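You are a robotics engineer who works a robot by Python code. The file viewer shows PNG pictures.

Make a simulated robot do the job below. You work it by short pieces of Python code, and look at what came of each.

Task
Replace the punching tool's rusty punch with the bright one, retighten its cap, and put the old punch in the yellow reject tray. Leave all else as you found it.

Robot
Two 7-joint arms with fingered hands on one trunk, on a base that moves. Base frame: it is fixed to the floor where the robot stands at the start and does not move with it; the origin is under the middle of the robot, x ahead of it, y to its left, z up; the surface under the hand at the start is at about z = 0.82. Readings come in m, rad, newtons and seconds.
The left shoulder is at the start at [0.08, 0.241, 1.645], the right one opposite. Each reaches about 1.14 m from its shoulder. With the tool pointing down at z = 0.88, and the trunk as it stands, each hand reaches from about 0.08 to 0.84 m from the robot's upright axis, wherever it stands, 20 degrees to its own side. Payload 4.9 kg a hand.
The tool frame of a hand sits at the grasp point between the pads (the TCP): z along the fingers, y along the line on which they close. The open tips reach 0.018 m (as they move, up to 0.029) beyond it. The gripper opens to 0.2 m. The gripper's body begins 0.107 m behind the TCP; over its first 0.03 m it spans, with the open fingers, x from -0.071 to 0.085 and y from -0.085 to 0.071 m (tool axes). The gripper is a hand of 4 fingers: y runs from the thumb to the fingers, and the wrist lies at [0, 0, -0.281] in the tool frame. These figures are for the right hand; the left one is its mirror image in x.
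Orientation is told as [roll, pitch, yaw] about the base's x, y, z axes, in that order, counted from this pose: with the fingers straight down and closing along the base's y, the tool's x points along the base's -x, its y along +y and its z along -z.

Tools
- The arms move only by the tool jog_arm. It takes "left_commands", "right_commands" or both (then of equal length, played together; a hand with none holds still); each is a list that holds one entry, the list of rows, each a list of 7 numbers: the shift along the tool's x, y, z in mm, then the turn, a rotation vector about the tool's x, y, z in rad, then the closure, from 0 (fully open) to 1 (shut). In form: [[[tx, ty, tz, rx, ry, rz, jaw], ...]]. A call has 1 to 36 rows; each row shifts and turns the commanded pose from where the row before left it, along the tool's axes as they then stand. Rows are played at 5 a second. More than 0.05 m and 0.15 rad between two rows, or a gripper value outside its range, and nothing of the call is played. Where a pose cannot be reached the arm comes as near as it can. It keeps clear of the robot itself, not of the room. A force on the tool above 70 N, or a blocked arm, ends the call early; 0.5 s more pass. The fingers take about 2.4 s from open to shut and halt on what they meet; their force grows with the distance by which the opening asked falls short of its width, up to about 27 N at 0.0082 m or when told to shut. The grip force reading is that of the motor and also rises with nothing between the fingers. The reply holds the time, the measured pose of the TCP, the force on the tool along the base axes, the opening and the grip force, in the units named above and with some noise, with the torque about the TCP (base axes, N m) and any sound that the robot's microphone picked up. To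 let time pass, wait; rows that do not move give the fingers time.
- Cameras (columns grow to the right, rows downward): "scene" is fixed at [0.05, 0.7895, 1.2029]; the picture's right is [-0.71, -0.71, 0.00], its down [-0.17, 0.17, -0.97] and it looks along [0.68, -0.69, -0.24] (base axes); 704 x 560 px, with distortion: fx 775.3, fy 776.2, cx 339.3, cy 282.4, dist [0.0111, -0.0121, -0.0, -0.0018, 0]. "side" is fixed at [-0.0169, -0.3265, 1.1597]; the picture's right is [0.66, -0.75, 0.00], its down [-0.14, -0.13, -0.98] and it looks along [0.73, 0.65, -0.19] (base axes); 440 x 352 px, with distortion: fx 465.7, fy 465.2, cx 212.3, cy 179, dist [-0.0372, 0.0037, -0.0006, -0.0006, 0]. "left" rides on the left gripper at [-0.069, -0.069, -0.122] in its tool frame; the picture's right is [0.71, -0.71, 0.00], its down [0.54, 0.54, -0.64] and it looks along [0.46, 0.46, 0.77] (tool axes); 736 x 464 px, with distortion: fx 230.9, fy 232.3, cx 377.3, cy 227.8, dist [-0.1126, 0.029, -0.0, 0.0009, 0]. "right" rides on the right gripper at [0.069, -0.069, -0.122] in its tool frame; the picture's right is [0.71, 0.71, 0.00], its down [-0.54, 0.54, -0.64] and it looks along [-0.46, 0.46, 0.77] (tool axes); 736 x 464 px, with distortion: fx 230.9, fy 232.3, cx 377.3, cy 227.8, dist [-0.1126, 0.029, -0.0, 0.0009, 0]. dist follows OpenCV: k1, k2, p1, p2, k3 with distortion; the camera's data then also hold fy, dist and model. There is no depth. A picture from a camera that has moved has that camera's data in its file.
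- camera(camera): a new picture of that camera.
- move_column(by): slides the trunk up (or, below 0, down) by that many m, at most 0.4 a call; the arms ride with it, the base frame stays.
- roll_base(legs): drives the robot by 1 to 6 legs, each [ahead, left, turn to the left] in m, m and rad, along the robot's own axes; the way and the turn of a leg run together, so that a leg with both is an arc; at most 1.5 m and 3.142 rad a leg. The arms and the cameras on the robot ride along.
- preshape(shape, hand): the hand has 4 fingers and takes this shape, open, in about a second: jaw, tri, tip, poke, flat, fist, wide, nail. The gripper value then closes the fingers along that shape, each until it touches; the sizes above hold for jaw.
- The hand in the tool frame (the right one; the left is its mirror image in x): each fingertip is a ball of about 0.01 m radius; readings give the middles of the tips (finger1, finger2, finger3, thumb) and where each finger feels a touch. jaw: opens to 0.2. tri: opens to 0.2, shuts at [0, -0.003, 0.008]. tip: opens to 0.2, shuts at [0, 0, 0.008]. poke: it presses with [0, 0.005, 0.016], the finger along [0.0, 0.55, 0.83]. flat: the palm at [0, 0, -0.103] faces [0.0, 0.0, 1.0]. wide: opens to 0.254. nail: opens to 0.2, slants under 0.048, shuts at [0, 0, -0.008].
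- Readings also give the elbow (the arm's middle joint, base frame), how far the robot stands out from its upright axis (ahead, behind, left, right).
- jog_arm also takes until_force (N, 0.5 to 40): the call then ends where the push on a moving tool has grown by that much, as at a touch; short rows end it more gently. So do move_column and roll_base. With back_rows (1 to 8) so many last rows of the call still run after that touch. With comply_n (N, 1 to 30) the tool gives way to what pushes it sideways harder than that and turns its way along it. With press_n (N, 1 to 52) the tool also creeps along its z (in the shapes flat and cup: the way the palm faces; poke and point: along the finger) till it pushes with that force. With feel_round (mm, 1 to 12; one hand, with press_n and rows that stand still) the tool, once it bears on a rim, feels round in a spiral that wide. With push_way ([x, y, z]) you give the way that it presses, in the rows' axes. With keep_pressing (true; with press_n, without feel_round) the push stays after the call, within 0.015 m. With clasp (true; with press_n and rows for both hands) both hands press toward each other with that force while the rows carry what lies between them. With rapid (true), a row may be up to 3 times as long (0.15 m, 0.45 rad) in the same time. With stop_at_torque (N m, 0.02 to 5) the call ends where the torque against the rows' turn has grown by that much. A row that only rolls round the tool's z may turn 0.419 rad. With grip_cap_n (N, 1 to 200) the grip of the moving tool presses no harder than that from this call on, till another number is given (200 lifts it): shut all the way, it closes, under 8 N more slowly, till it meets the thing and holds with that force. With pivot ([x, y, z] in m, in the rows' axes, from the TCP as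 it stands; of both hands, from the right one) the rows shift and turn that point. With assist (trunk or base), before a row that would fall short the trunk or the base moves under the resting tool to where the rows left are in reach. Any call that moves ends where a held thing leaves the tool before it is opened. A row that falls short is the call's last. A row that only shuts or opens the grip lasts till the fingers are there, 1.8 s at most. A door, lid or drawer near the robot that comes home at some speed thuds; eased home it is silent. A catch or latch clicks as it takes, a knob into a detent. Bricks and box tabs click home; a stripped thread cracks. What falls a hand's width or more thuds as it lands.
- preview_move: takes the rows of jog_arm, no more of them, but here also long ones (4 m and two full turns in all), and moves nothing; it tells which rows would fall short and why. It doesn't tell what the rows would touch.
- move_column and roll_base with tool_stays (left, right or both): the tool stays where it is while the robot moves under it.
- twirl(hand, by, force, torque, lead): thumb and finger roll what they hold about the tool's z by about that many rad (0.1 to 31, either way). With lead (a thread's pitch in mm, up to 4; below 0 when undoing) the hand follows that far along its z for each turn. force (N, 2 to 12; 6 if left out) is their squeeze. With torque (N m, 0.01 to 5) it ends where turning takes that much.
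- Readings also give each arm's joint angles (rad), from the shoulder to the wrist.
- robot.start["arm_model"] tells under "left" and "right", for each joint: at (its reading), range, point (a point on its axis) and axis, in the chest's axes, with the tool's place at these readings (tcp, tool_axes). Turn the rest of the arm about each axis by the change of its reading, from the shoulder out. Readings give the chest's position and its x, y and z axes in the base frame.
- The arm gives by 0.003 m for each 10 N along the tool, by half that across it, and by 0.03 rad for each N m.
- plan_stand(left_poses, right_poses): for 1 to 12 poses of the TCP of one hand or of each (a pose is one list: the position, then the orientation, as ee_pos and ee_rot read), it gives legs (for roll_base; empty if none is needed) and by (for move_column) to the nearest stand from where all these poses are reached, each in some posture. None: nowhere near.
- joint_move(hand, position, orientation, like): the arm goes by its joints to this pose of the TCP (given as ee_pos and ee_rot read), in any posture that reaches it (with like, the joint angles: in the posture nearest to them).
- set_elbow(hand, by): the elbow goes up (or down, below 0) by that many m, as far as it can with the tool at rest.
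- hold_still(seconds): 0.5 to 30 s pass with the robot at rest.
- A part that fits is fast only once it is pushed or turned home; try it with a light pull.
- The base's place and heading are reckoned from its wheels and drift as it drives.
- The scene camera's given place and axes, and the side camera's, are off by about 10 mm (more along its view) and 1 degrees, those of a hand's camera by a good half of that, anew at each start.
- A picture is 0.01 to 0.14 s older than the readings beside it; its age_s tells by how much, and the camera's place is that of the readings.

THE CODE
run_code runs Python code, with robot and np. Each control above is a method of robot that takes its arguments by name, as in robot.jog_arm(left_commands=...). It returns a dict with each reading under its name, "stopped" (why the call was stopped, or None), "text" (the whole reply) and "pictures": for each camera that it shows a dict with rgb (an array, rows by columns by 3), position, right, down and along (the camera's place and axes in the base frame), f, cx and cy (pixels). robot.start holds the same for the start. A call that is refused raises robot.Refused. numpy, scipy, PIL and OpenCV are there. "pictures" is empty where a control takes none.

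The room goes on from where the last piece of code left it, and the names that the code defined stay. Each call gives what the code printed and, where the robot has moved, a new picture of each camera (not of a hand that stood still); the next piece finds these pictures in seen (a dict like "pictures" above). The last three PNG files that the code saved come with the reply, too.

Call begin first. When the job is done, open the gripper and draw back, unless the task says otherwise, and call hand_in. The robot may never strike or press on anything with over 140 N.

Request:
begin()

```text
The code runs in /workdir/runs/start0.
clock: 0.0
left_ee_pos: [0.5019, 0.4664, 1.0605]
left_ee_rot: [-0.002, 0.001, -0.001]
left_contact_force: [0.2, 0.3, 0.3]
left_moment: [-0.03, 0.0, 0.04]
left_grip_width: 0.1999
left_grip_force: 0.1
left_shape: jaw
left_fingertips: [[-0.1093, -0.0007, 0.008], [-0.0004, 0.11, 0.0078], [0.1103, -0.0003, 0.008], [-0.0007, -0.1097, 0.0081]]
left_joint angles: [0.405, 0.093, 0.094, 1.922, -0.009, -2.012, 1.07]
left_elbow: [0.1545, 0.2758, 1.206]
right_ee_pos: [0.5856, -0.0475, 1.0678]
right_ee_rot: [-0.003, 0.001, -0.001]
right_contact_force: [-0.7, -0.6, 0.6]
right_moment: [0.01, 0.01, 0.02]
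right_grip_width: 0.1999
right_grip_force: 0.2
right_shape: jaw
right_fingertips: [[0.1086, -0.0001, 0.0074], [-0.0002, 0.1088, 0.0077], [-0.1092, -0.0002, 0.008], [0.0, -0.1108, 0.0075]]
right_joint angles: [-0.178, 0.237, -0.222, 1.761, 0.056, -1.991, -1.154]
right_elbow: [0.2212, -0.2083, 1.2177]
trunk travel left (down, up): [-0.662, 0.178]
robot x, y, heading: [0.0, 0.0006, 0.005]
stands out: [0.705, 0.3, 0.587, 0.33]
chest position: [0.0061, 0.0032, 1.6446]
chest axes: [[1.0, 0.0, -0.0032], [0.0, 1.0, -0.0011], [0.0032, 0.0011, 1.0]]
at 0 s; pictures: scene, right, left, side
```

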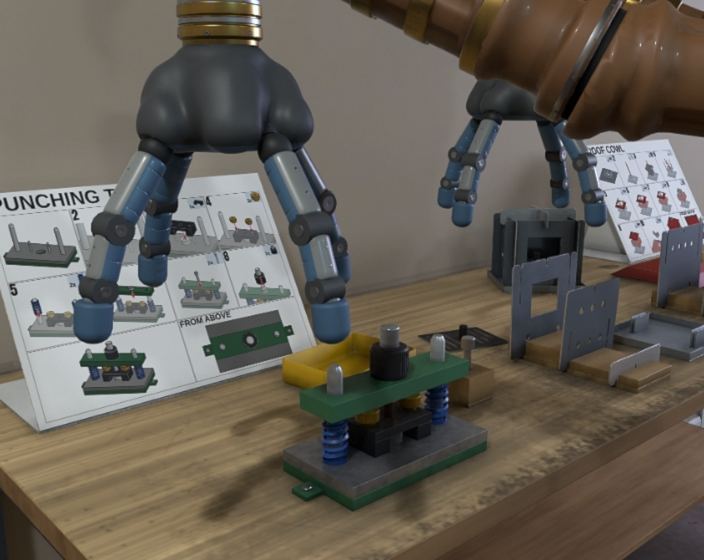

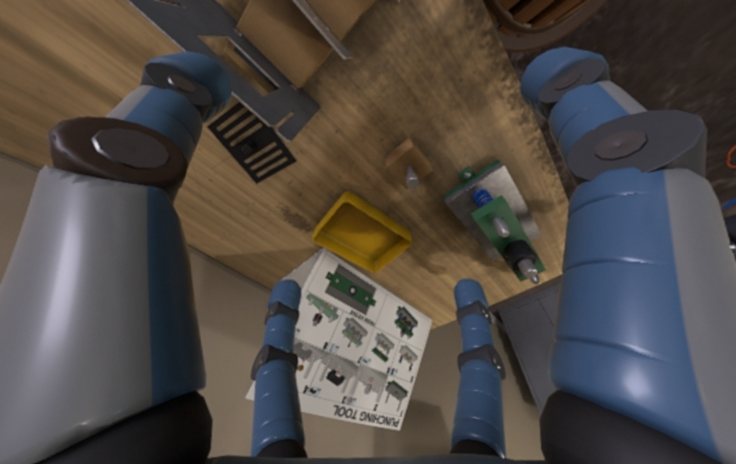

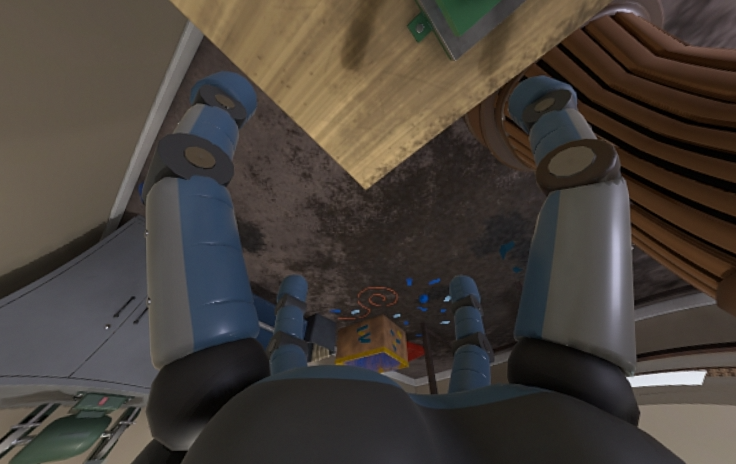

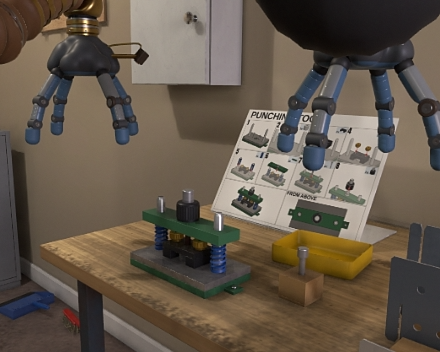

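```python
from PIL import Image
import cv2, json
print(robot.start.keys())
P=robot.start['pictures']
for k,v in P.items():
    print(k,{a:(b if a!='rgb' else b.shape) for a,b in v.items()})
def crop(p,box,s,name):
    im=Image.fromarray(p['rgb'] if isinstance(p,dict) else p).crop(box)
    im=im.resize((int(im.width*s),int(im.height*s)),Image.BICUBIC); im.save(name)
crop(P['scene'],(0,160,330,440),3.5,'a.png')
crop(P['scene'],(260,290,520,520),4.5,'b.png')
crop(P['side'],(110,100,400,320),4,'c.png')
print(robot.start['arm_model'])
```

```text
dict_keys(['stopped', 'text', 'clock', 'left_ee_pos', 'left_ee_rot', 'left_contact_force', 'left_moment', 'left_grip_width', 'left_grip_force', 'left_shape', 'left_fingertips', 'left_joint angles', 'left_elbow', 'right_ee_pos', 'right_ee_rot', 'right_contact_force', 'right_moment', 'right_grip_width', 'right_grip_force', 'right_shape', 'right_fingertips', 'right_joint angles', 'right_elbow', 'trunk travel left (down, up)', 'robot x, y, heading', 'stands out', 'chest position', 'chest axes', 'pictures', 'arm_model'])
scene {'position': array([0.05  , 0.7895, 1.2029]), 'right': array([-0.709 , -0.7052,  0.    ]), 'down': array([-0.1693,  0.1702, -0.9708]), 'along': array([ 0.6845, -0.6883, -0.2401]), 'f': 775.3, 'cx': 339.3, 'cy': 282.4, 'fy': 776.2, 'dist': array([ 0.0111, -0.0121, -0.    , -0.0018,  0.    ]), 'model': 'radial', 'age_s': 0.048, 'rgb': (560, 704, 3)}
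right {'position': array([ 0.5171, -0.117 ,  1.1889]), 'right': array([-0.7082,  0.706 , -0.0015]), 'down': array([0.5405, 0.5437, 0.6421]), 'along': array([ 0.454 ,  0.454 , -0.7667]), 'f': 230.9, 'cx': 377.3, 'cy': 227.8, 'fy': 232.3, 'dist': array([-0.1126,  0.029 , -0.    ,  0.0009,  0.    ]), 'model': 'radial', 'age_s': 0.047, 'rgb': (464, 736, 3)}
left {'position': array([0.5699, 0.3959, 1.1824]), 'right': array([-0.7075, -0.7067, -0.    ]), 'down': array([-0.5412,  0.5418,  0.6431]), 'along': array([-0.4545,  0.455 , -0.7658]), 'f': 230.9, 'cx': 377.3, 'cy': 227.8, 'fy': 232.3, 'dist': array([-0.1126,  0.029 , -0.    ,  0.0009,  0.    ]), 'model': 'radial', 'age_s': 0.04, 'rgb': (464, 736, 3)}
side {'position': array([-0.0169, -0.3265,  1.1597]), 'right': array([ 0.6638, -0.7479,  0.    ]), 'down': array([-0.1413, -0.1254, -0.982 ]), 'along': array([ 0.7345,  0.6518, -0.1889]), 'f': 465.7, 'cx': 212.3, 'cy': 179.0, 'fy': 465.2, 'dist': array([-0.0372,  0.0037, -0.0006, -0.0006,  0.    ]), 'model': 'radial', 'age_s': 0.037, 'rgb': (352, 440, 3)}
{'left': {'at': [0.40474, 0.09268, 0.09355, 1.92178, -0.00838, -2.01202, 1.06919], 'range': [[-1.8675, 1.8675], [-1.15192, 2.16421], [-2.56563, 2.56563], [0.03491, 2.56563], [-2.86234, 2.86234], [-2.00713, 2.00713], [-3.00197, 3.00197]], 'point': [[0.0743, 0.239, 0.111], [0.0747, 0.2392, 0.0006], [0.0866, 0.2442, -0.1329], [0.1504, 0.2757, -0.4405], [0.2707, 0.3413, -0.4208], [0.4926, 0.4631, -0.2996], [0.493, 0.4632, -0.3696]], 'axis': [[-0.0032, -0.0011, 1.0], [0.3937, -0.9192, 0.0003], [-0.0883, -0.0375, 0.9954], [0.4775, -0.8786, 0.0092], [-0.7905, -0.4342, -0.432], [0.4808, -0.8769, 0.0016], [-0.0056, -0.0012, 1.0]], 'slides': [False, False, False, False, False, False, False], 'tcp': [0.4942, 0.4635, -0.5803], 'tool_axes':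 [[-1.0, 0.0, -0.0056], [0.0, 1.0, 0.0012], [0.0056, 0.0012, -1.0]]}, 'right': {'at': [-0.17837, 0.23754, -0.22218, 1.76121, 0.05603, -1.99055, -1.15331], 'range': [[-1.8675, 1.8675], [-1.15192, 2.16421], [-2.56563, 2.56563], [0.03491, 2.56563], [-2.86234, 2.86234], [-2.00713, 2.00713], [-3.00197, 3.00197]], 'point': [[0.0744, -0.2428, 0.1104], [0.0747, -0.2427, 0.0001], [0.1062, -0.237, -0.1302], [0.2167, -0.2076, -0.4245], [0.3432, -0.154, -0.4077], [0.5769, -0.0502, -0.2919], [0.5773, -0.0502, -0.3619]], 'axis': [[0.0032, 0.0011, -1.0], [0.1775, -0.9841, -0.0005], [0.2348, 0.0428, -0.9711], [0.3837, -0.922, 0.0521], [0.8326, 0.3698, 0.4124], [0.4054, -0.9141, 0.0011], [0.0053, 0.0011, -1.0]], 'slides': [False, False, False, False, False, False, False], 'tcp': [0.5784, -0.0499, -0.5726], 'tool_axes': [[-1.0, 0.0001, -0.0053], [0.0001, 1.0, 0.0011], [0.0053, 0.0011, -1.0]]}}
at 0 s; pictures: a.png, b.png, c.png
```

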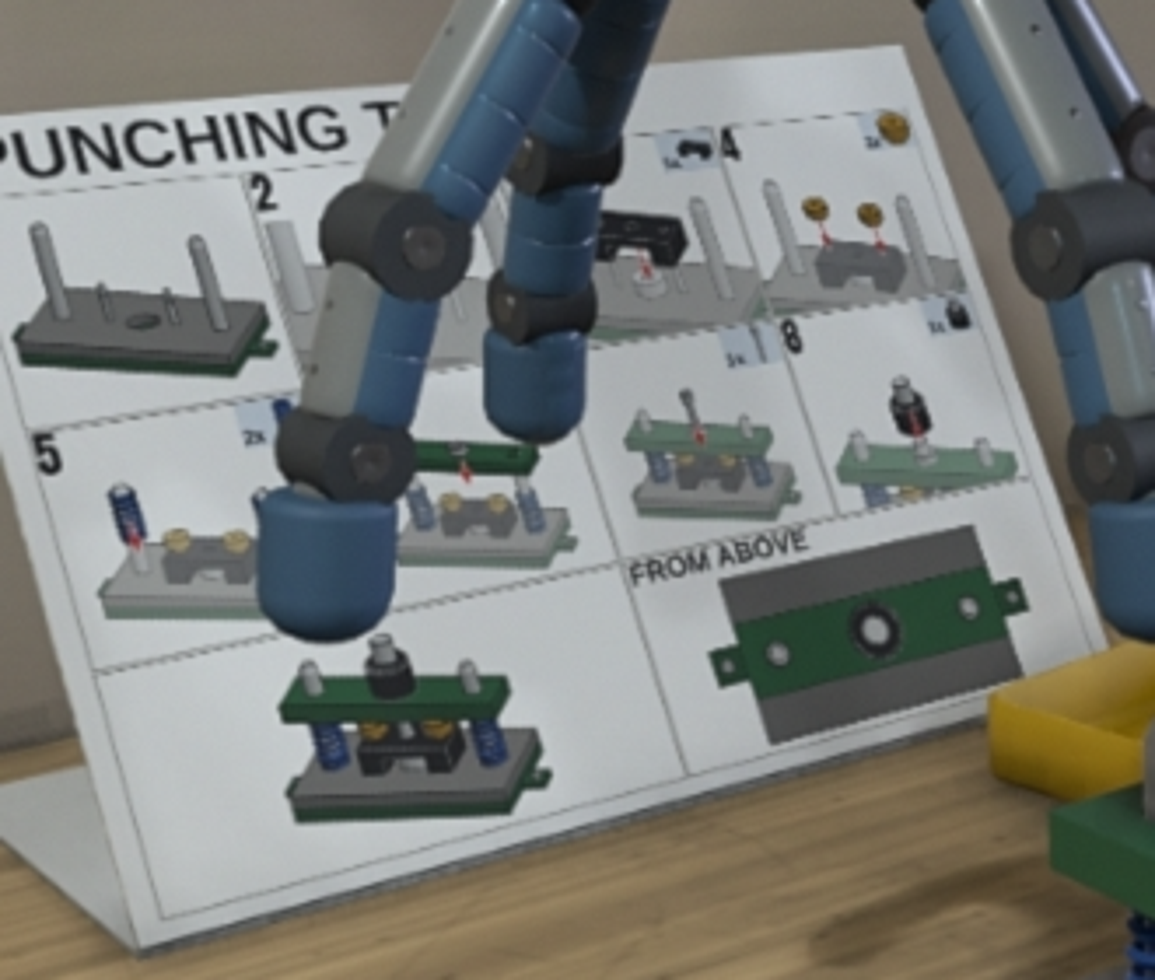

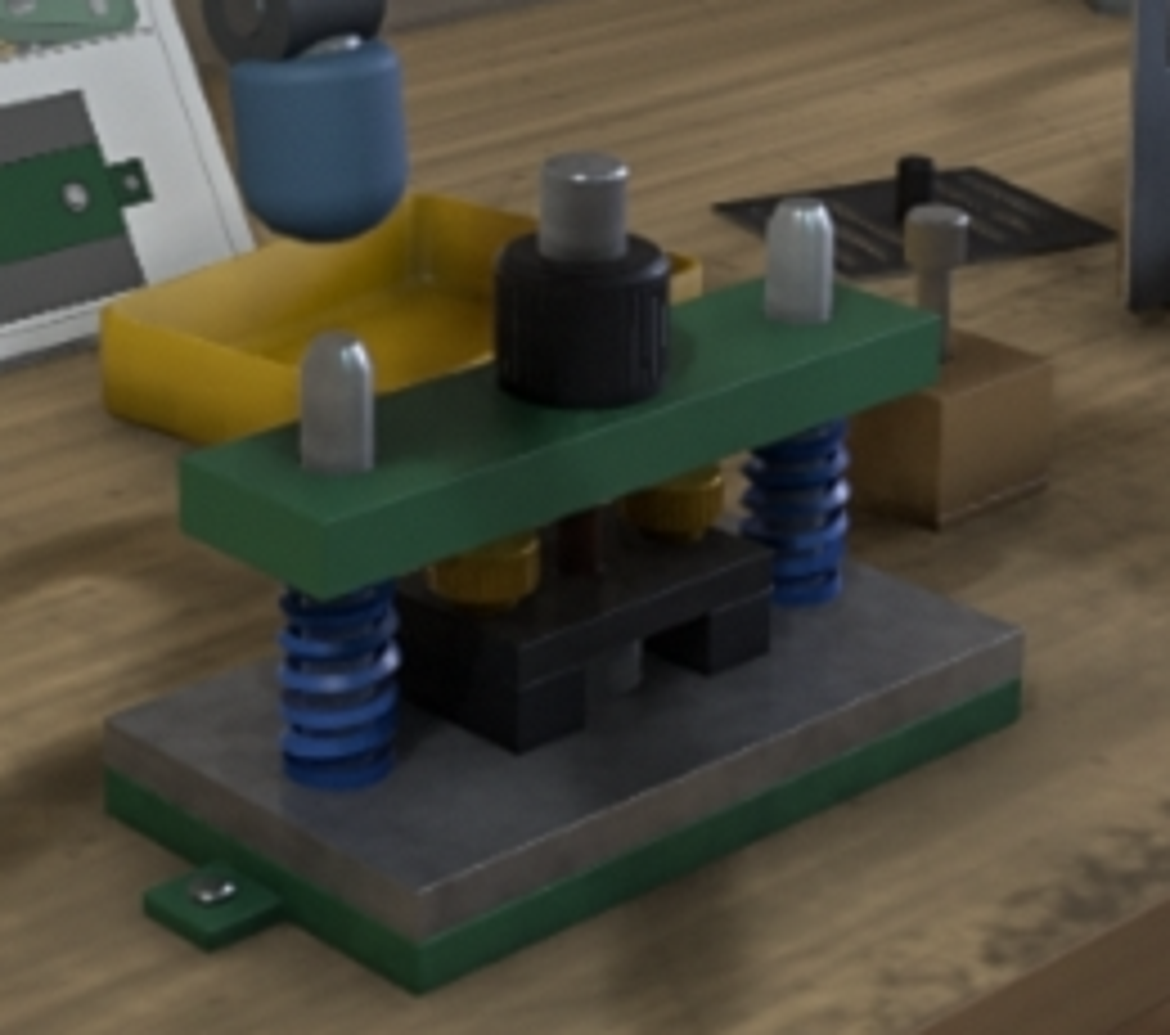

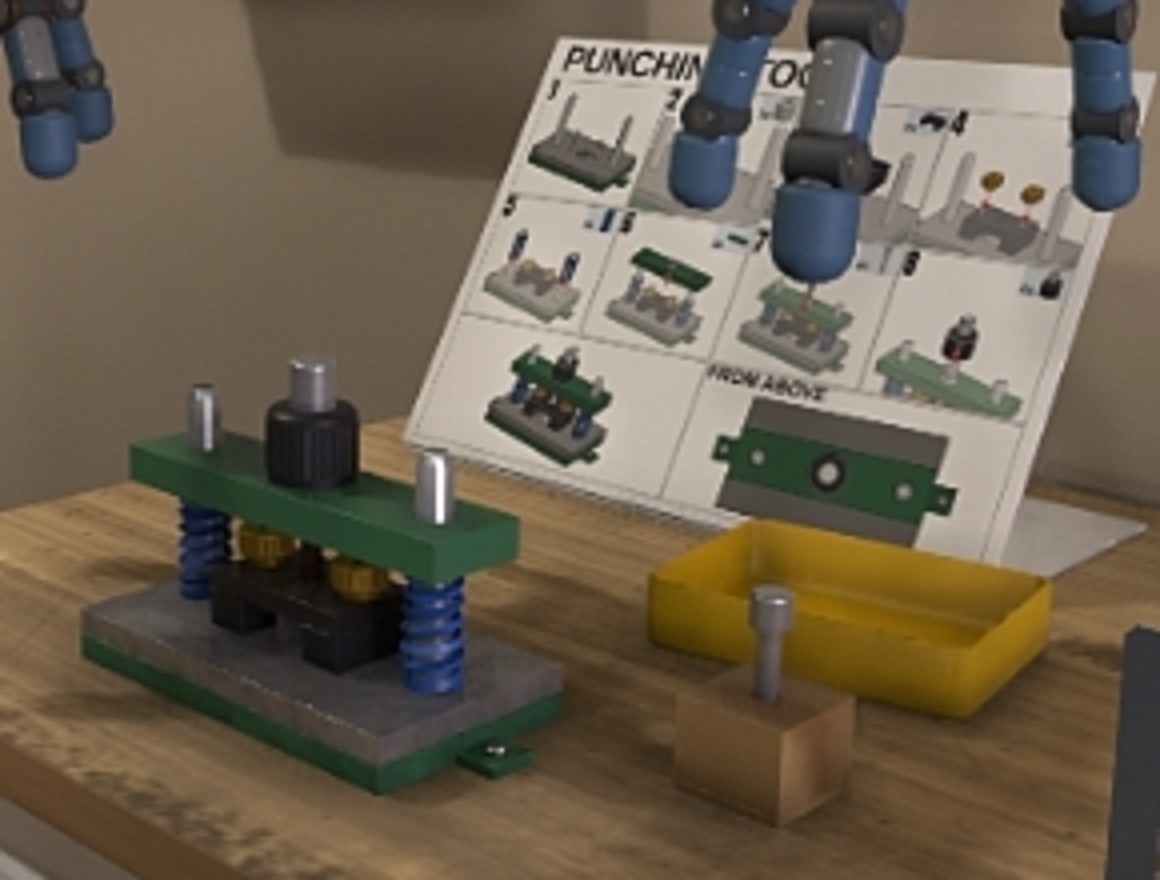

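```python
from scipy.spatial.transform import Rotation as Rot
from scipy.optimize import least_squares
np.set_printoptions(precision=4,suppress=True,linewidth=160)
def Kof(p): return np.array([[p['f'],0,p['cx']],[0,p.get('fy',p['f']),p['cy']],[0,0,1.]])
def Rof(p): return np.array([p['right'],p['down'],p['along']],float)
def ray(p,uv):
    x=cv2.undistortPointsIter(np.array([[uv]],float),Kof(p),np.array(p['dist'],float),None,None,(cv2.TERM_CRITERIA_COUNT|cv2.TERM_CRITERIA_EPS,100,1e-9))[0,0]
    d=Rof(p).T@np.array([x[0],x[1],1.]); return np.array(p['position'],float),d/np.linalg.norm(d)
def proj(p,X):
    X=np.atleast_2d(np.array(X,float)); c=(X-p['position'])@Rof(p).T
    uv,_=cv2.projectPoints(c,np.zeros(3),np.zeros(3),Kof(p),np.array(p['dist'],float)); return uv[:,0].squeeze()
def tri(obs):
    A=np.zeros((3,3));b=np.zeros(3);rs=[ray(p,uv) for p,uv in obs]
    for o,d in rs:
        M=np.eye(3)-np.outer(d,d);A+=M;b+=M@o
    X=np.linalg.solve(A,b)
    return X,[round(float(np.linalg.norm(np.cross(X-o,d))),4) for o,d in rs]
def onz(p,uv,z):
    o,d=ray(p,uv); return o+d*(z-o[2])/d[2]
sc=lambda x,y:(260+x/4.5-.5+.11,290+y/4.5-.5+.11)
sd=lambda x,y:(110+x/4-.5+.125,100+y/4-.5+.125)
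pts={'captop':(sc(585,166),sd(313,361)),'pinL':(sc(338,338),sd(203,387)),'pinR':(sc(800,204),sd(436,453)),'newtop':(sc(937,213),sd(772,593)),
'plateFL':(sc(328,524),sd(131,446)),'plateFR':(sc(939,319),sd(434,546)),'baseFL':(sc(420,993),sd(83,655)),'baseFR':(sc(1021,714),sd(380,792)),
'blockFRtop':(sc(1053,362),sd(781,733))}
for k,(a,b) in pts.items(): print(k,*tri([(P['scene'],a),(P['side'],b)]))
crop(P['right'],(300,120,560,300),4.5,'a.png')
```

```text
captop [0.5403 0.2275 0.9817] [0.0082, 0.0082]
pinL [0.5433 0.302  0.9589] [0.0075, 0.0075]
pinR [0.5365 0.1537 0.9557] [0.007, 0.007]
newtop [0.5871 0.0252 0.9124] [0.0069, 0.0069]
plateFL [0.5206 0.3277 0.9312] [0.0071, 0.0071]
plateFR [0.5105 0.1323 0.9275] [0.0066, 0.0066]
baseFL [0.491  0.3311 0.8379] [0.0054, 0.0054]
baseFR [0.4809 0.1346 0.8346] [0.0054, 0.0054]
blockFRtop [0.5613 0.0041 0.8694] [0.0064, 0.0064]
at 0 s; pictures: a.png
```

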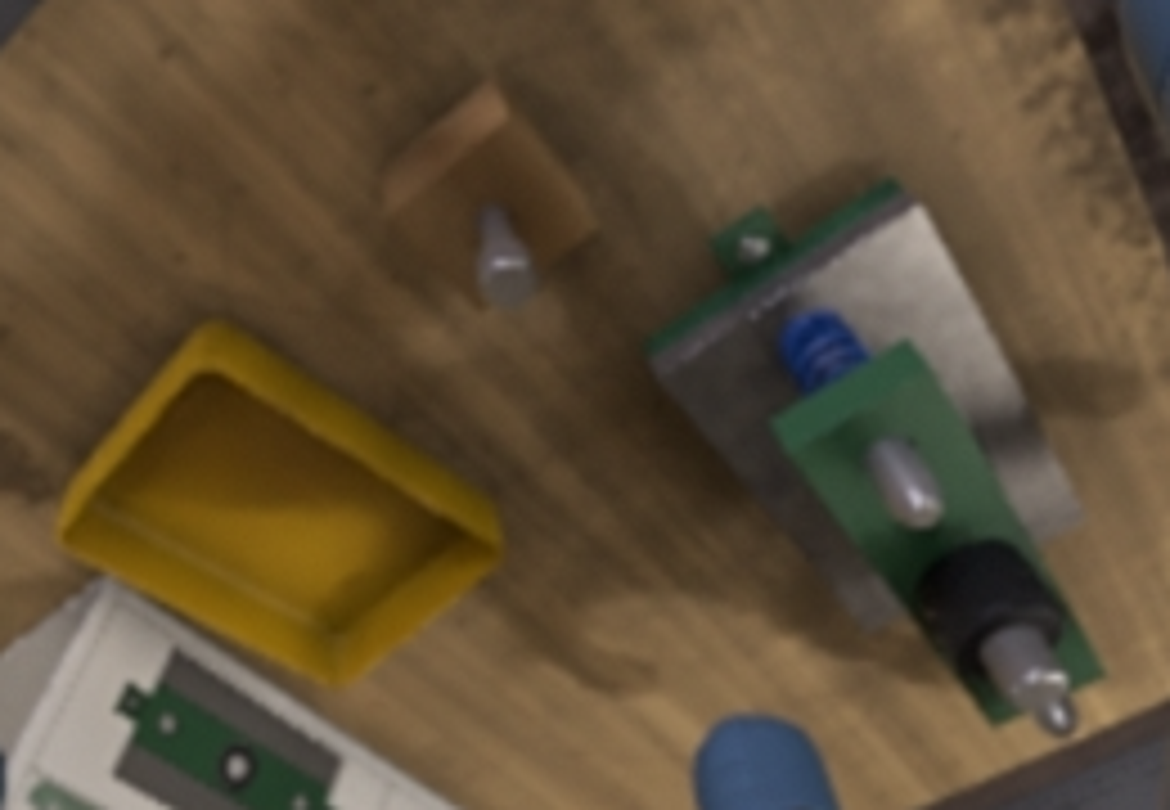

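```python
R0=np.diag([-1.,1,-1])
def RR(rpy): return Rot.from_euler('xyz',rpy).as_matrix()@R0
def rpy_of(R): return Rot.from_matrix(R@R0.T).as_euler('xyz')
S=dict(robot.start)
JAW={'left':0.,'right':0.}
def upd(r):
    for k,v in r.items():
        if k not in('pictures',): S[k]=v
    return r
def pose(h): return np.array(S[h+'_ee_pos'],float),RR(S[h+'_ee_rot'])
def mkrows(p0,Ra,p1,Rb,j0,j1,step=0.03,astep=0.12,n=None):
    rv=Rot.from_matrix(Ra.T@Rb).as_rotvec()
    if n is None: n=int(max(1,np.ceil(np.linalg.norm(p1-p0)/step),np.ceil(np.linalg.norm(rv)/astep)))
    rows=[];R=Ra.copy();dR=Rot.from_rotvec(rv/n).as_matrix()
    for i in range(n):
        t=R.T@(p1-p0)/n*1000
        rows.append([*map(float,t),*map(float,rv/n),float(j0+(j1-j0)*(i+1)/n)]);R=R@dR
    return rows
def jog(h,rows,**kw):
    r=upd(robot.jog_arm(**{h+'_commands':[rows]},**kw)); JAW[h]=rows[-1][6]; return r
def brief(h,r=None):
    r=r or S
    print(h,'t',r.get('clock'),'pos',np.array(r[h+'_ee_pos']),'rot',np.array(r[h+'_ee_rot']),'F',r.get(h+'_contact_force'),'M',r.get(h+'_moment'),'w',r.get(h+'_grip_width'),'gf',r.get(h+'_grip_force'),'stop',r.get('stopped'))
def go(h,pos=None,rpy=None,jaw=None,step=0.03,astep=0.12,n=None,quiet=False,**kw):
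    p0,Ra=pose(h)
    p1=p0 if pos is None else np.array(pos,float); Rb=Ra if rpy is None else (RR(rpy) if np.ndim(rpy)==1 else rpy)
    j=JAW[h] if jaw is None else jaw
    rows=mkrows(p0,Ra,p1,Rb,j,j,step,astep,n)
    for i in range(0,len(rows),36):
        r=jog(h,rows[i:i+36],**kw)
        if r['stopped']: break
    if not quiet: brief(h,r)
    return r
def prev(h,pos,rpy):
    p0,Ra=pose(h)
    rows=mkrows(p0,Ra,np.array(pos,float),RR(rpy) if np.ndim(rpy)==1 else rpy,JAW[h],JAW[h],0.05,0.15)
    r=robot.preview_move(**{h+'_commands':[rows]}); print(r['text'])
def cam(c):
    r=robot.camera(camera=c); upd(r); p=r['pictures'][c]
    for h in('left','right'):
        p[h+'_pose']=pose(h); p[h+'_tips']=np.array(S[h+'_fingertips'])
    return p
prev('left',[0.50,0.60,1.07],[0,0,0])
r=go('left',[0.46,0.62,1.07],[0,0,0])
print(r['text']); print(r['pictures'].keys())
p=cam('scene'); crop(p,(0,160,330,440),3.5,'a.png')
```

```text
every row is in reach
left fingertips at the last pose, as now bent (base frame): [[0.608, 0.598, 1.063], [0.498, 0.708, 1.063], [0.388, 0.598, 1.063], [0.498, 0.488, 1.063]]
left t 2.3 pos [0.4578 0.6186 1.0713] rot [-0.002  0.002 -0.001] F [-0.7, 0.4, -0.3] M [0.02, 0.0, 0.0] w 0.1999 gf 0.0 stop None
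clock: 2.3
left_ee_pos: [0.4578, 0.6186, 1.0713]
left_ee_rot: [-0.002, 0.002, -0.001]
left_contact_force: [-0.7, 0.4, -0.3]
left_moment: [0.02, 0.0, 0.0]
left_grip_width: 0.1999
left_grip_force: 0.0
left_shape: jaw
left_fingertips: [[-0.1093, -0.0007, 0.008], [-0.0004, 0.11, 0.0078], [0.1103, -0.0003, 0.008], [-0.0007, -0.1097, 0.0081]]
left_joint angles: [0.597, 0.225, 0.222, 1.785, -0.052, -2.004, 0.735]
left_elbow: [0.1905, 0.3257, 1.2189]
right_ee_pos: [0.5857, -0.0472, 1.068]
right_ee_rot: [-0.003, 0.001, -0.001]
right_contact_force: [-0.3, 0.6, -0.5]
right_moment: [-0.05, -0.03, -0.01]
right_grip_width: 0.1999
right_grip_force: 0.0
right_shape: jaw
right_fingertips: [[0.1086, -0.0001, 0.0074], [-0.0002, 0.1088, 0.0077], [-0.1092, -0.0002, 0.008], [0.0, -0.1108, 0.0075]]
right_joint angles: [-0.178, 0.239, -0.222, 1.761, 0.056, -1.991, -1.154]
right_elbow: [0.2212, -0.2039, 1.2224]
left joints allow a turn about the tool's z of: [3.84, -3.142]
trunk travel left (down, up): [-0.662, 0.178]
robot x, y, heading: [0.0, 0.0006, 0.005]
stands out: [0.706, 0.3, 0.739, 0.329]
chest position: [0.0056, 0.0024, 1.6447]
chest axes: [[1.0, 0.0, -0.0033], [-0.0001, 1.0, -0.0017], [0.0033, 0.0017, 1.0]]
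dict_keys([])
at 2 s; pictures: scene, left, side, a.png
```

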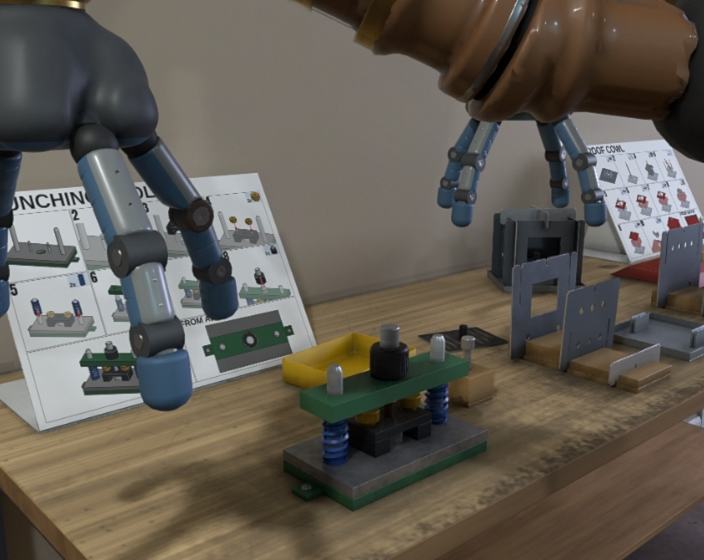

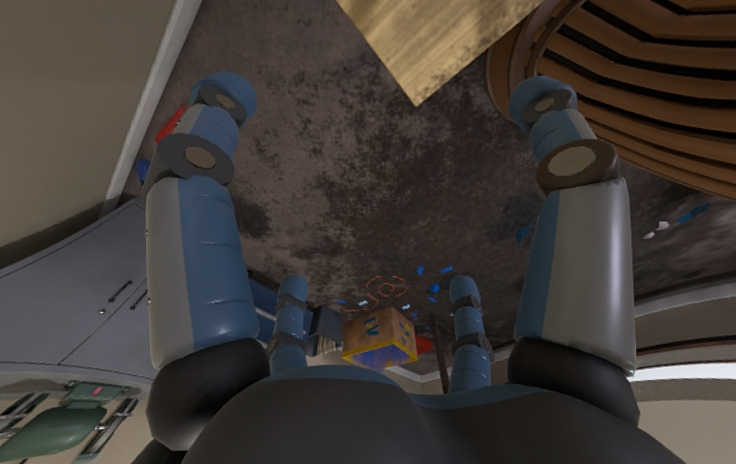

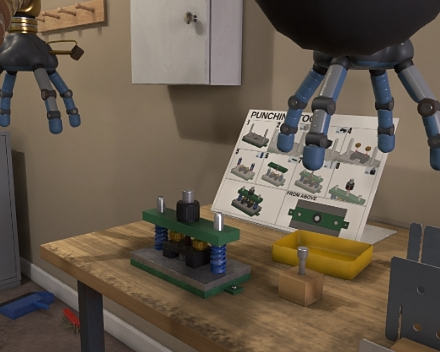

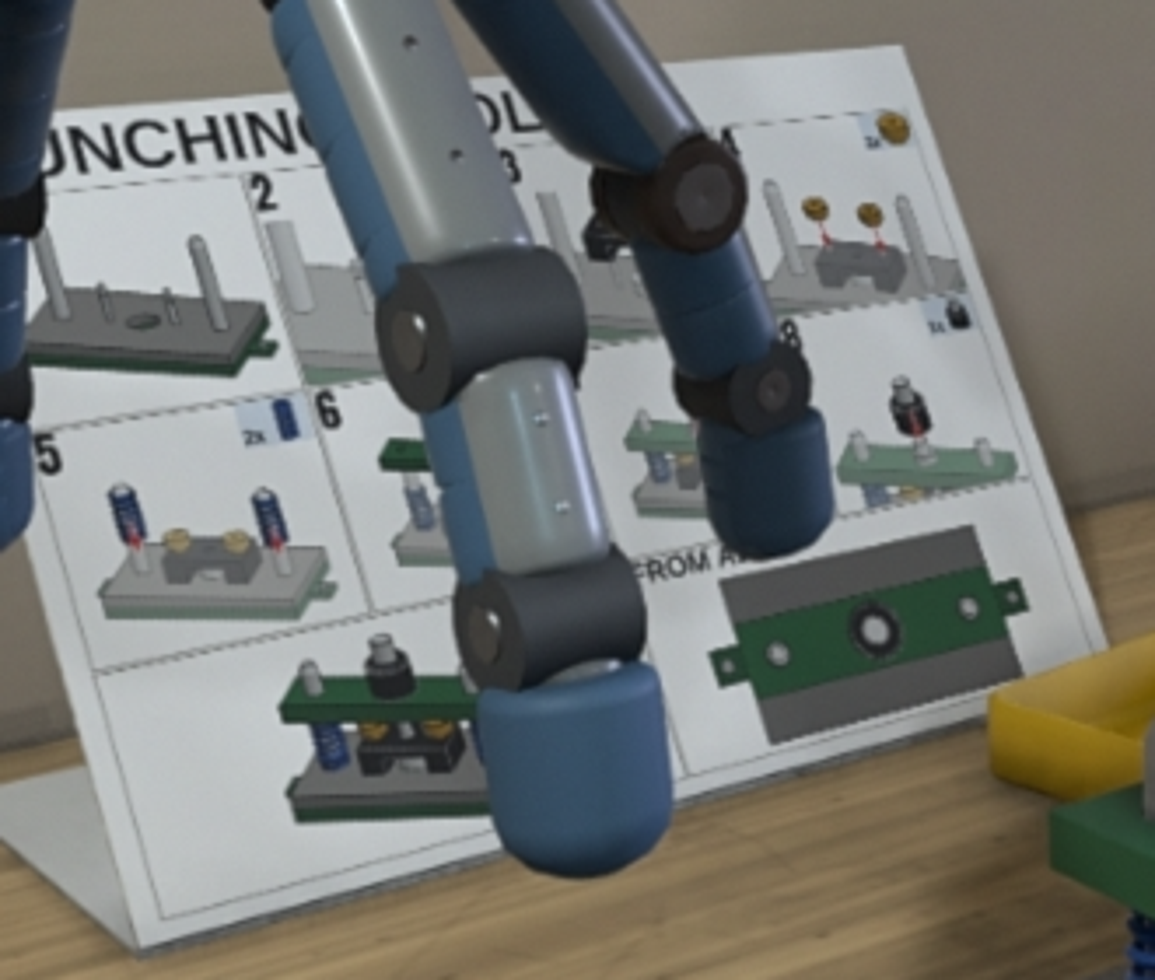

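```python
for k,a,b in [('sheetTR',(257,172),(398,118)),('sheetBL',(39,431),(211,210)),('tray_far_left',(283,358),(299,230)),('trayNR',(415,348),(352,262)),('trayFR',(353,333),(372,244))]:
    print(k,*tri([(P['scene'],a),(P['side'],b)]))
V=[]
def snap(c,tag=''):
    p=cam(c); p['cam']=c; p['tag']=tag; V.append(p); return p
snap('right')
for pos,yaw in [([0.56,0.05,1.05],0),([0.54,0.15,1.05],0),([0.54,0.228,1.05],0),([0.54,0.228,1.05],0.8),([0.54,0.228,1.05],1.6),([0.56,0.12,1.05],1.6),([0.56,0.12,1.05],-0.8),([0.585,0.025,1.04],-0.8),([0.585,0.025,1.04],0)]:
    r=go('right',pos,[0,0,yaw]); print(S['right_joint angles'])
    if r['stopped']: break
    robot.hold_still(seconds=0.5); snap('right')
def sheet(ims,name,cols=3,s=1):
    h,w=ims[0].shape[:2]; rows=(len(ims)+cols-1)//cols
    o=np.zeros((rows*h,cols*w,3),np.uint8)
    for i,m in enumerate(ims): o[i//cols*h:(i//cols+1)*h,i%cols*w:(i%cols+1)*w]=m
    if s!=1:o=cv2.resize(o,None,fx=s,fy=s,interpolation=cv2.INTER_CUBIC)
    Image.fromarray(o).save(name)
sheet([v['rgb'] for v in V[1:]],'a.png',3)
```

```text
sheetTR [0.9789 0.0337 1.0918] [0.0099, 0.0099]
sheetBL [0.8557 0.4563 0.8429] [0.0094, 0.0094]
tray_far_left [0.7901 0.1531 0.8673] [0.0078, 0.0078]
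trayNR [ 0.6974 -0.0074  0.8646] [0.0078, 0.0078]
trayFR [0.8059 0.0033 0.8654] [0.0087, 0.0087]
right t 4.3 pos [0.5588 0.0493 1.0511] rot [-0.003  0.001 -0.001] F [0.2, 0.5, 0.6] M [-0.01, -0.02, -0.02] w 0.1999 gf 0.2 stop None
[-0.314, 0.271, -0.283, 1.679, 0.079, -1.937, -0.956]
right t 6.1 pos [0.5384 0.1494 1.0506] rot [-0.001  0.003 -0.002] F [0.4, 0.4, -0.3] M [-0.02, -0.02, -0.04] w 0.1999 gf 0.0 stop None
[-0.459, 0.368, -0.325, 1.545, 0.124, -1.89, -0.766]
right t 7.6 pos [0.5423 0.2284 1.0504] rot [0.001 0.    0.002] F [0.3, 0.1, -0.1] M [-0.02, -0.02, 0.03] w 0.1999 gf 0.0 stop None
[-0.571, 0.497, -0.34, 1.353, 0.164, -1.817, -0.66]
right t 9.8 pos [0.5393 0.2274 1.0498] rot [ 0.003 -0.005  0.808] F [-0.7, -0.2, -0.3] M [-0.01, -0.01, -0.03] w 0.1999 gf 0.1 stop None
[-0.463, 0.511, -0.506, 1.363, 0.25, -1.803, -1.403]
right t 12.2 pos [0.539  0.2279 1.0494] rot [-0.005  0.004  1.598] F [0.2, 0.2, -0.4] M [0.01, 0.02, 0.01] w 0.1999 gf 0.0 stop None
[-0.365, 0.552, -0.681, 1.356, 0.337, -1.785, -2.124]
right t 13.9 pos [0.5591 0.1184 1.0498] rot [ 0.002 -0.007  1.596] F [-0.7, 1.4, 0.3] M [-0.01, 0.0, 0.02] w 0.1999 gf 0.1 stop None
[-0.157, 0.408, -0.661, 1.555, 0.26, -1.869, -2.311]
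right t 18.8 pos [0.5604 0.1217 1.0505] rot [-0.004 -0.003 -0.802] F [-0.2, 1.3, -0.1] M [-0.03, 0.01, 0.0] w 0.1999 gf 0.0 stop None
[-0.473, 0.361, -0.232, 1.545, 0.082, -1.895, -0.052]
right t 20.5 pos [0.5866 0.0249 1.0394] rot [-0.001  0.    -0.798] F [0.0, 0.1, 0.5] M [-0.01, 0.03, -0.04] w 0.1999 gf 0.1 stop None
[-0.33, 0.284, -0.194, 1.623, 0.056, -1.901, -0.239]
right t 22.8 pos [0.5831 0.0258 1.0409] rot [ 0.002 -0.002 -0.001] F [-0.1, -0.2, -0.4] M [-0.02, -0.01, 0.01] w 0.1999 gf 0.1 stop None
[-0.234, 0.286, -0.314, 1.634, 0.093, -1.899, -1.004]
at 23 s; pictures: scene, right, side
```

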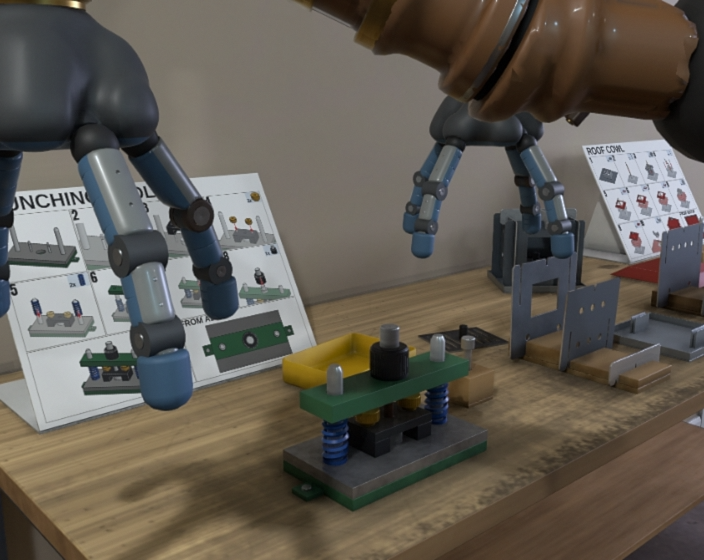

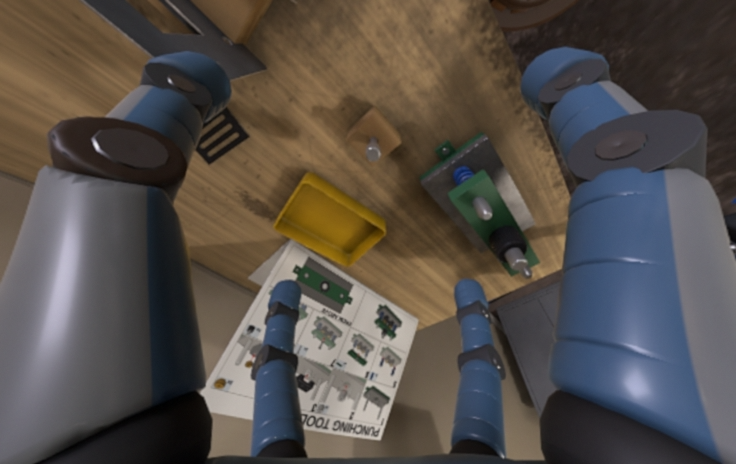

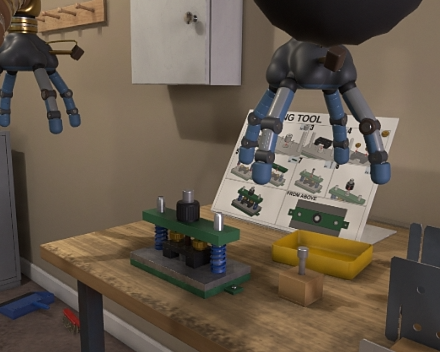

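View /workdir/runs/start0/a.png

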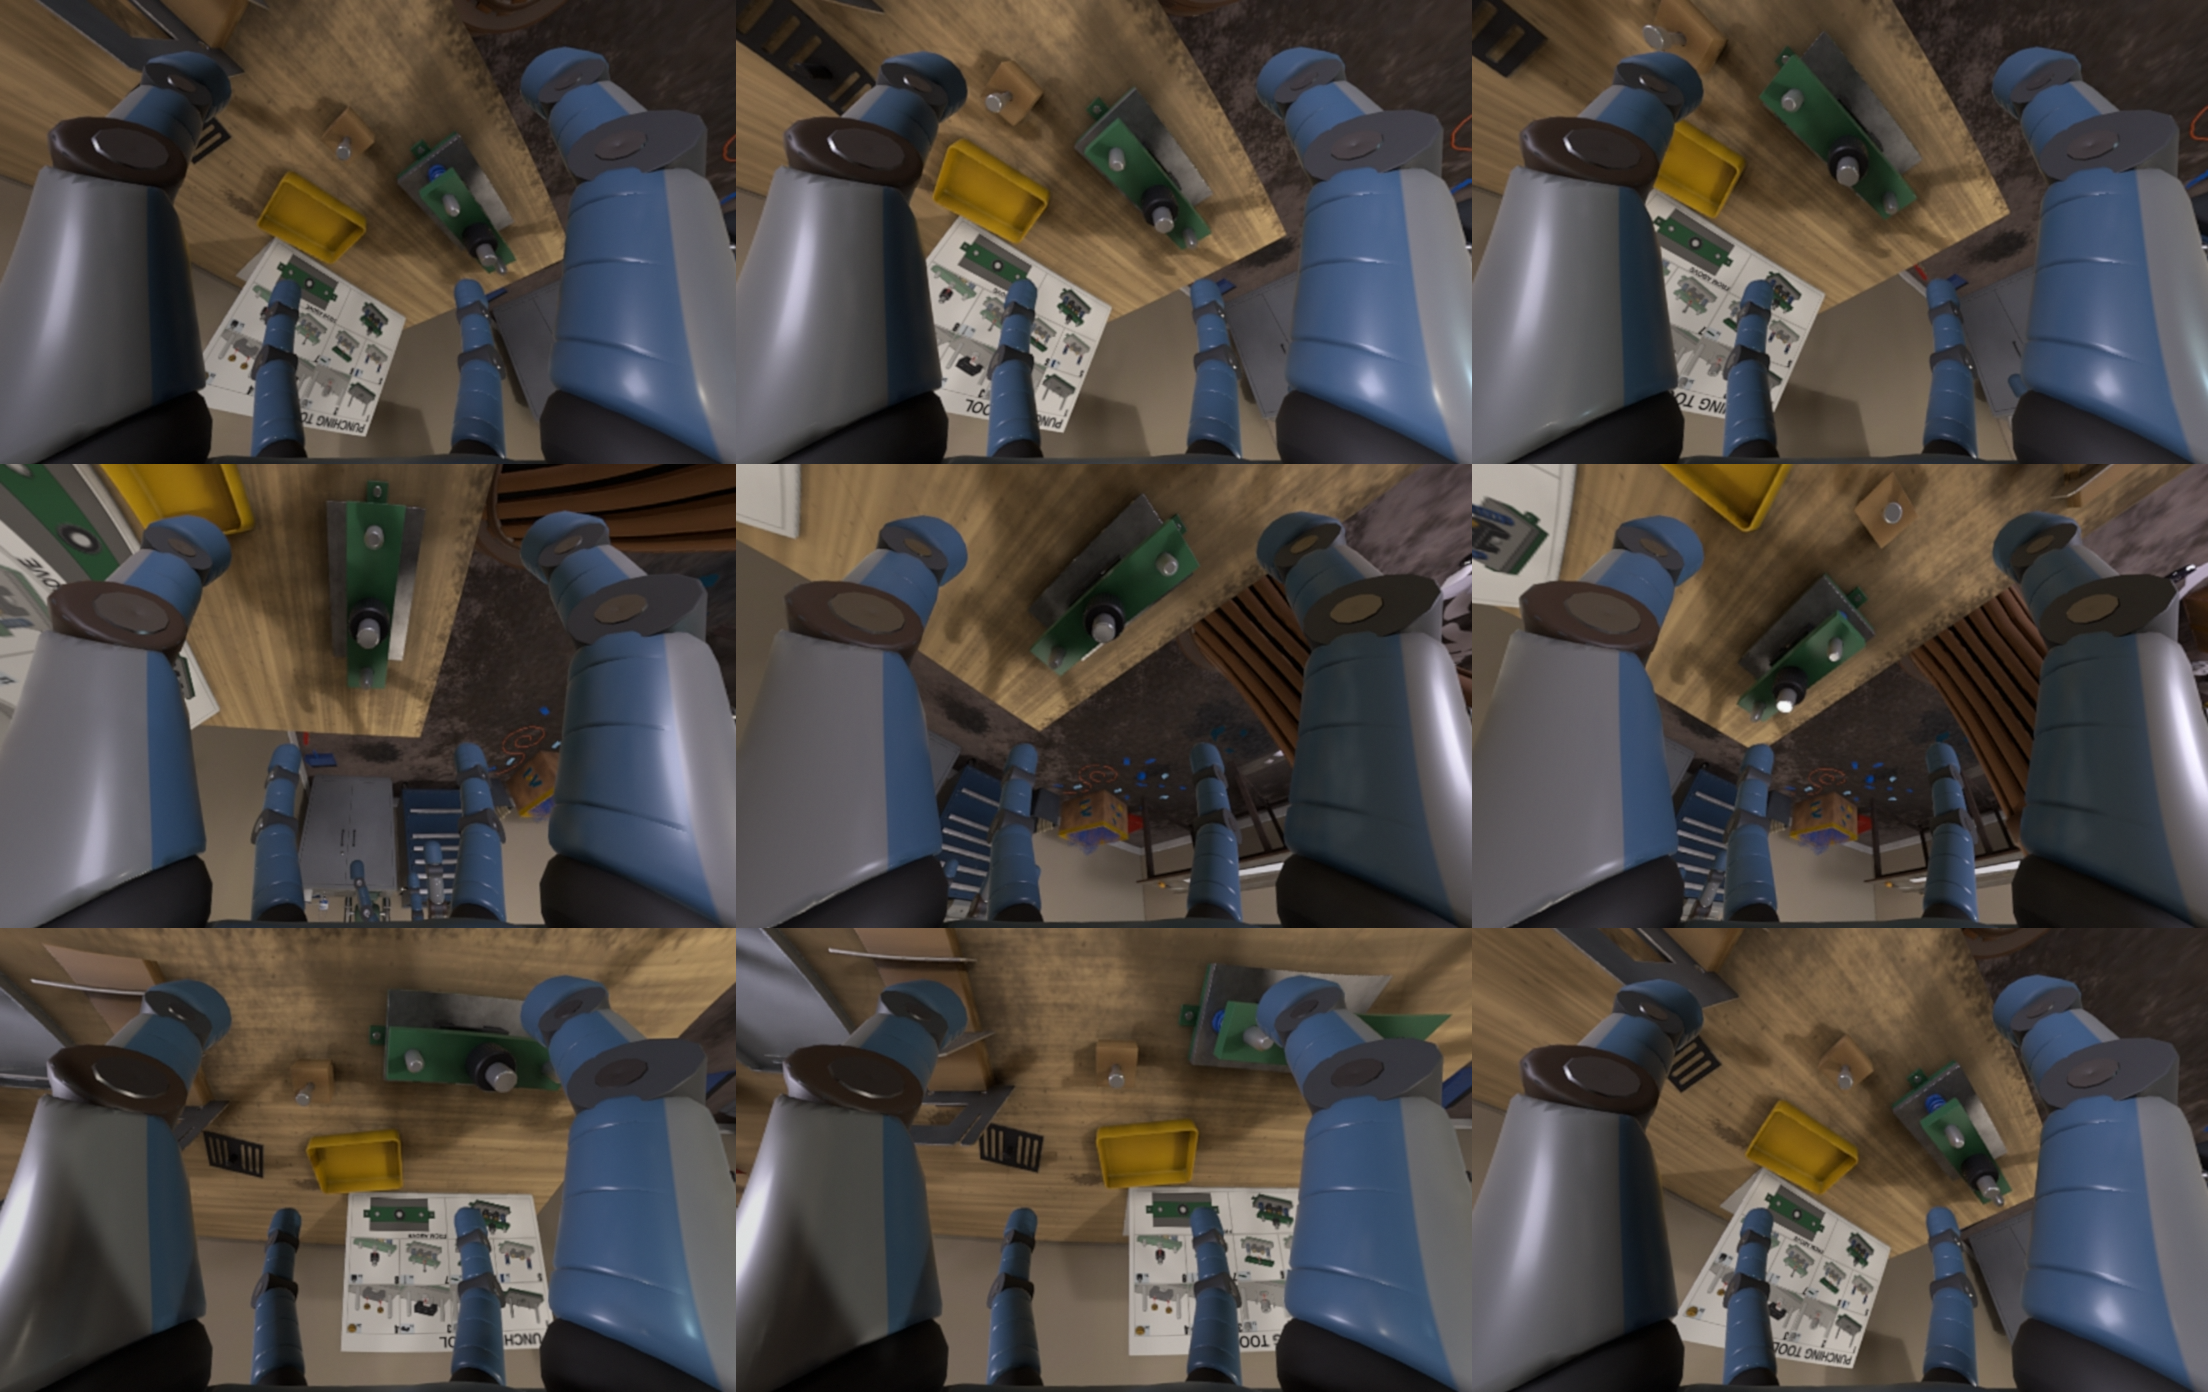

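```python
import itertools,copy
def corr(p,x):
    # x: mount correction (rotvec, shift) in camera axes
    q=dict(p); R=Rof(p); R2=Rot.from_rotvec(x[:3]).as_matrix()@R
    q['right'],q['down'],q['along']=R2; q['position']=np.array(p['position'])+R.T@x[3:6]; return q
def norm(p,uv): return cv2.undistortPointsIter(np.array(uv,float).reshape(-1,1,2),Kof(p),np.array(p['dist'],float),None,None,(3,100,1e-9))[:,0]
def handmask(c):
    m=np.full((464,736),255,np.uint8)
    cv2.fillPoly(m,[np.array([(0,464),(0,200),(40,110),(110,80),(140,45),(245,45),(260,110),(215,180),(220,400),(225,464)])],0)
    cv2.fillPoly(m,[np.array([(736,464),(736,200),(715,110),(650,80),(620,40),(505,40),(505,110),(540,180),(505,400),(505,464)])],0)
    cv2.rectangle(m,(240,270),(315,464),0,-1);cv2.rectangle(m,(440,270),(515,464),0,-1);m[445 if c=='right' else 355:]=0
    return m
sift=cv2.SIFT_create(contrastThreshold=0.015)
def feats(p):
    if 'kp' not in p:
        g=cv2.cvtColor(p['rgb'],cv2.COLOR_RGB2GRAY); g=cv2.resize(g,None,fx=2,fy=2,interpolation=cv2.INTER_CUBIC)
        k,d=sift.detectAndCompute(g,cv2.resize(handmask(p['cam']),None,fx=2,fy=2,interpolation=cv2.INTER_NEAREST))
        p['kp']=(np.array([a.pt for a in k])-0.25+0.5)/2-0.5; p['des']=d
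    return p['kp'],p['des']
def epi(pa,pb,na,nb):
    da=np.c_[na,np.ones(len(na))]@Rof(pa); db=np.c_[nb,np.ones(len(nb))]@Rof(pb)
    t=pb['position']-pa['position']; t=t/np.linalg.norm(t)
    e=np.einsum('ij,ij->i',np.cross(t,da),db)
    la=np.cross(t,da)@Rof(pb).T; lb=np.cross(t,db)@Rof(pa).T
    return 231*e/np.sqrt(la[:,0]**2+la[:,1]**2+lb[:,0]**2+lb[:,1]**2)
def calib(Vs):
    M=[];bf=cv2.BFMatcher()
    for a,b in itertools.combinations(Vs,2):
        if np.linalg.norm(a['position']-b['position'])<0.03: continue
        ka,da=feats(a);kb,db=feats(b)
        m=[x for x,y in bf.knnMatch(da,db,k=2) if x.distance<0.72*y.distance]
        if len(m)<5: continue
        na=norm(a,ka[[x.queryIdx for x in m]]);nb=norm(b,kb[[x.trainIdx for x in m]])
        ok=abs(epi(a,b,na,nb))<7
        if ok.sum()>=5: M.append((a,b,na[ok],nb[ok]))
    f=lambda x:np.concatenate([epi(corr(a,x),corr(b,x),na,nb) for a,b,na,nb in M]+[x[:3]/0.02,x[3:]/0.01])
    s=least_squares(f,np.zeros(6),loss='cauchy',f_scale=0.4,x_scale=0.01)
    print(len(M),len(s.fun),'med before',np.median(abs(f(np.zeros(6)))),'after',np.median(abs(s.fun)),s.x, np.sqrt(np.diag(np.linalg.inv(s.jac.T@s.jac)))*0.3)
    return s.x
XC={'right':calib(V),'left':np.zeros(6),'scene':np.zeros(6),'side':np.zeros(6)}
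def C(p,c=None): return corr(p,XC[c or p['cam']])
def ortho(p,c,half=0.03,res=0.0002,grid=0.01):
    n=int(round(2*half/res)); u=(np.arange(n)+.5)*res-half
    X=np.stack([c[0]-u[:,None]+0*u[None,:],c[1]-u[None,:]+0*u[:,None],np.full((n,n),c[2])],-1)
    uv=proj(p,X.reshape(-1,3)).reshape(n,n,2).astype(np.float32)
    im=cv2.remap(p['rgb'],uv[...,0],uv[...,1],cv2.INTER_CUBIC)
    if grid:
        for k in np.arange(-int(half/grid),int(half/grid)+1):
            for l in np.arange(-int(half/grid),int(half/grid)+1):
                cv2.circle(im,(int(n/2+k*grid/res),int(n/2+l*grid/res)),2 if (k==0 and l==0) else 1,(255,0,0),-1)
    return im
sheet([ortho(C(v),[0.540,0.228,0.98]) for v in V],'a.png',5)
sheet([ortho(C(v),[0.587,0.025,0.91]) for v in V],'b.png',5)
```

```text
41 3451 med before 0.5852890583304565 after 0.41482704481865745 [-0.0036  0.0006 -0.0054 -0.0002 -0.0006  0.0135] [0.0006 0.0004 0.0003 0.0001 0.0028 0.0032]
at 23 s; pictures: a.png, b.png
```

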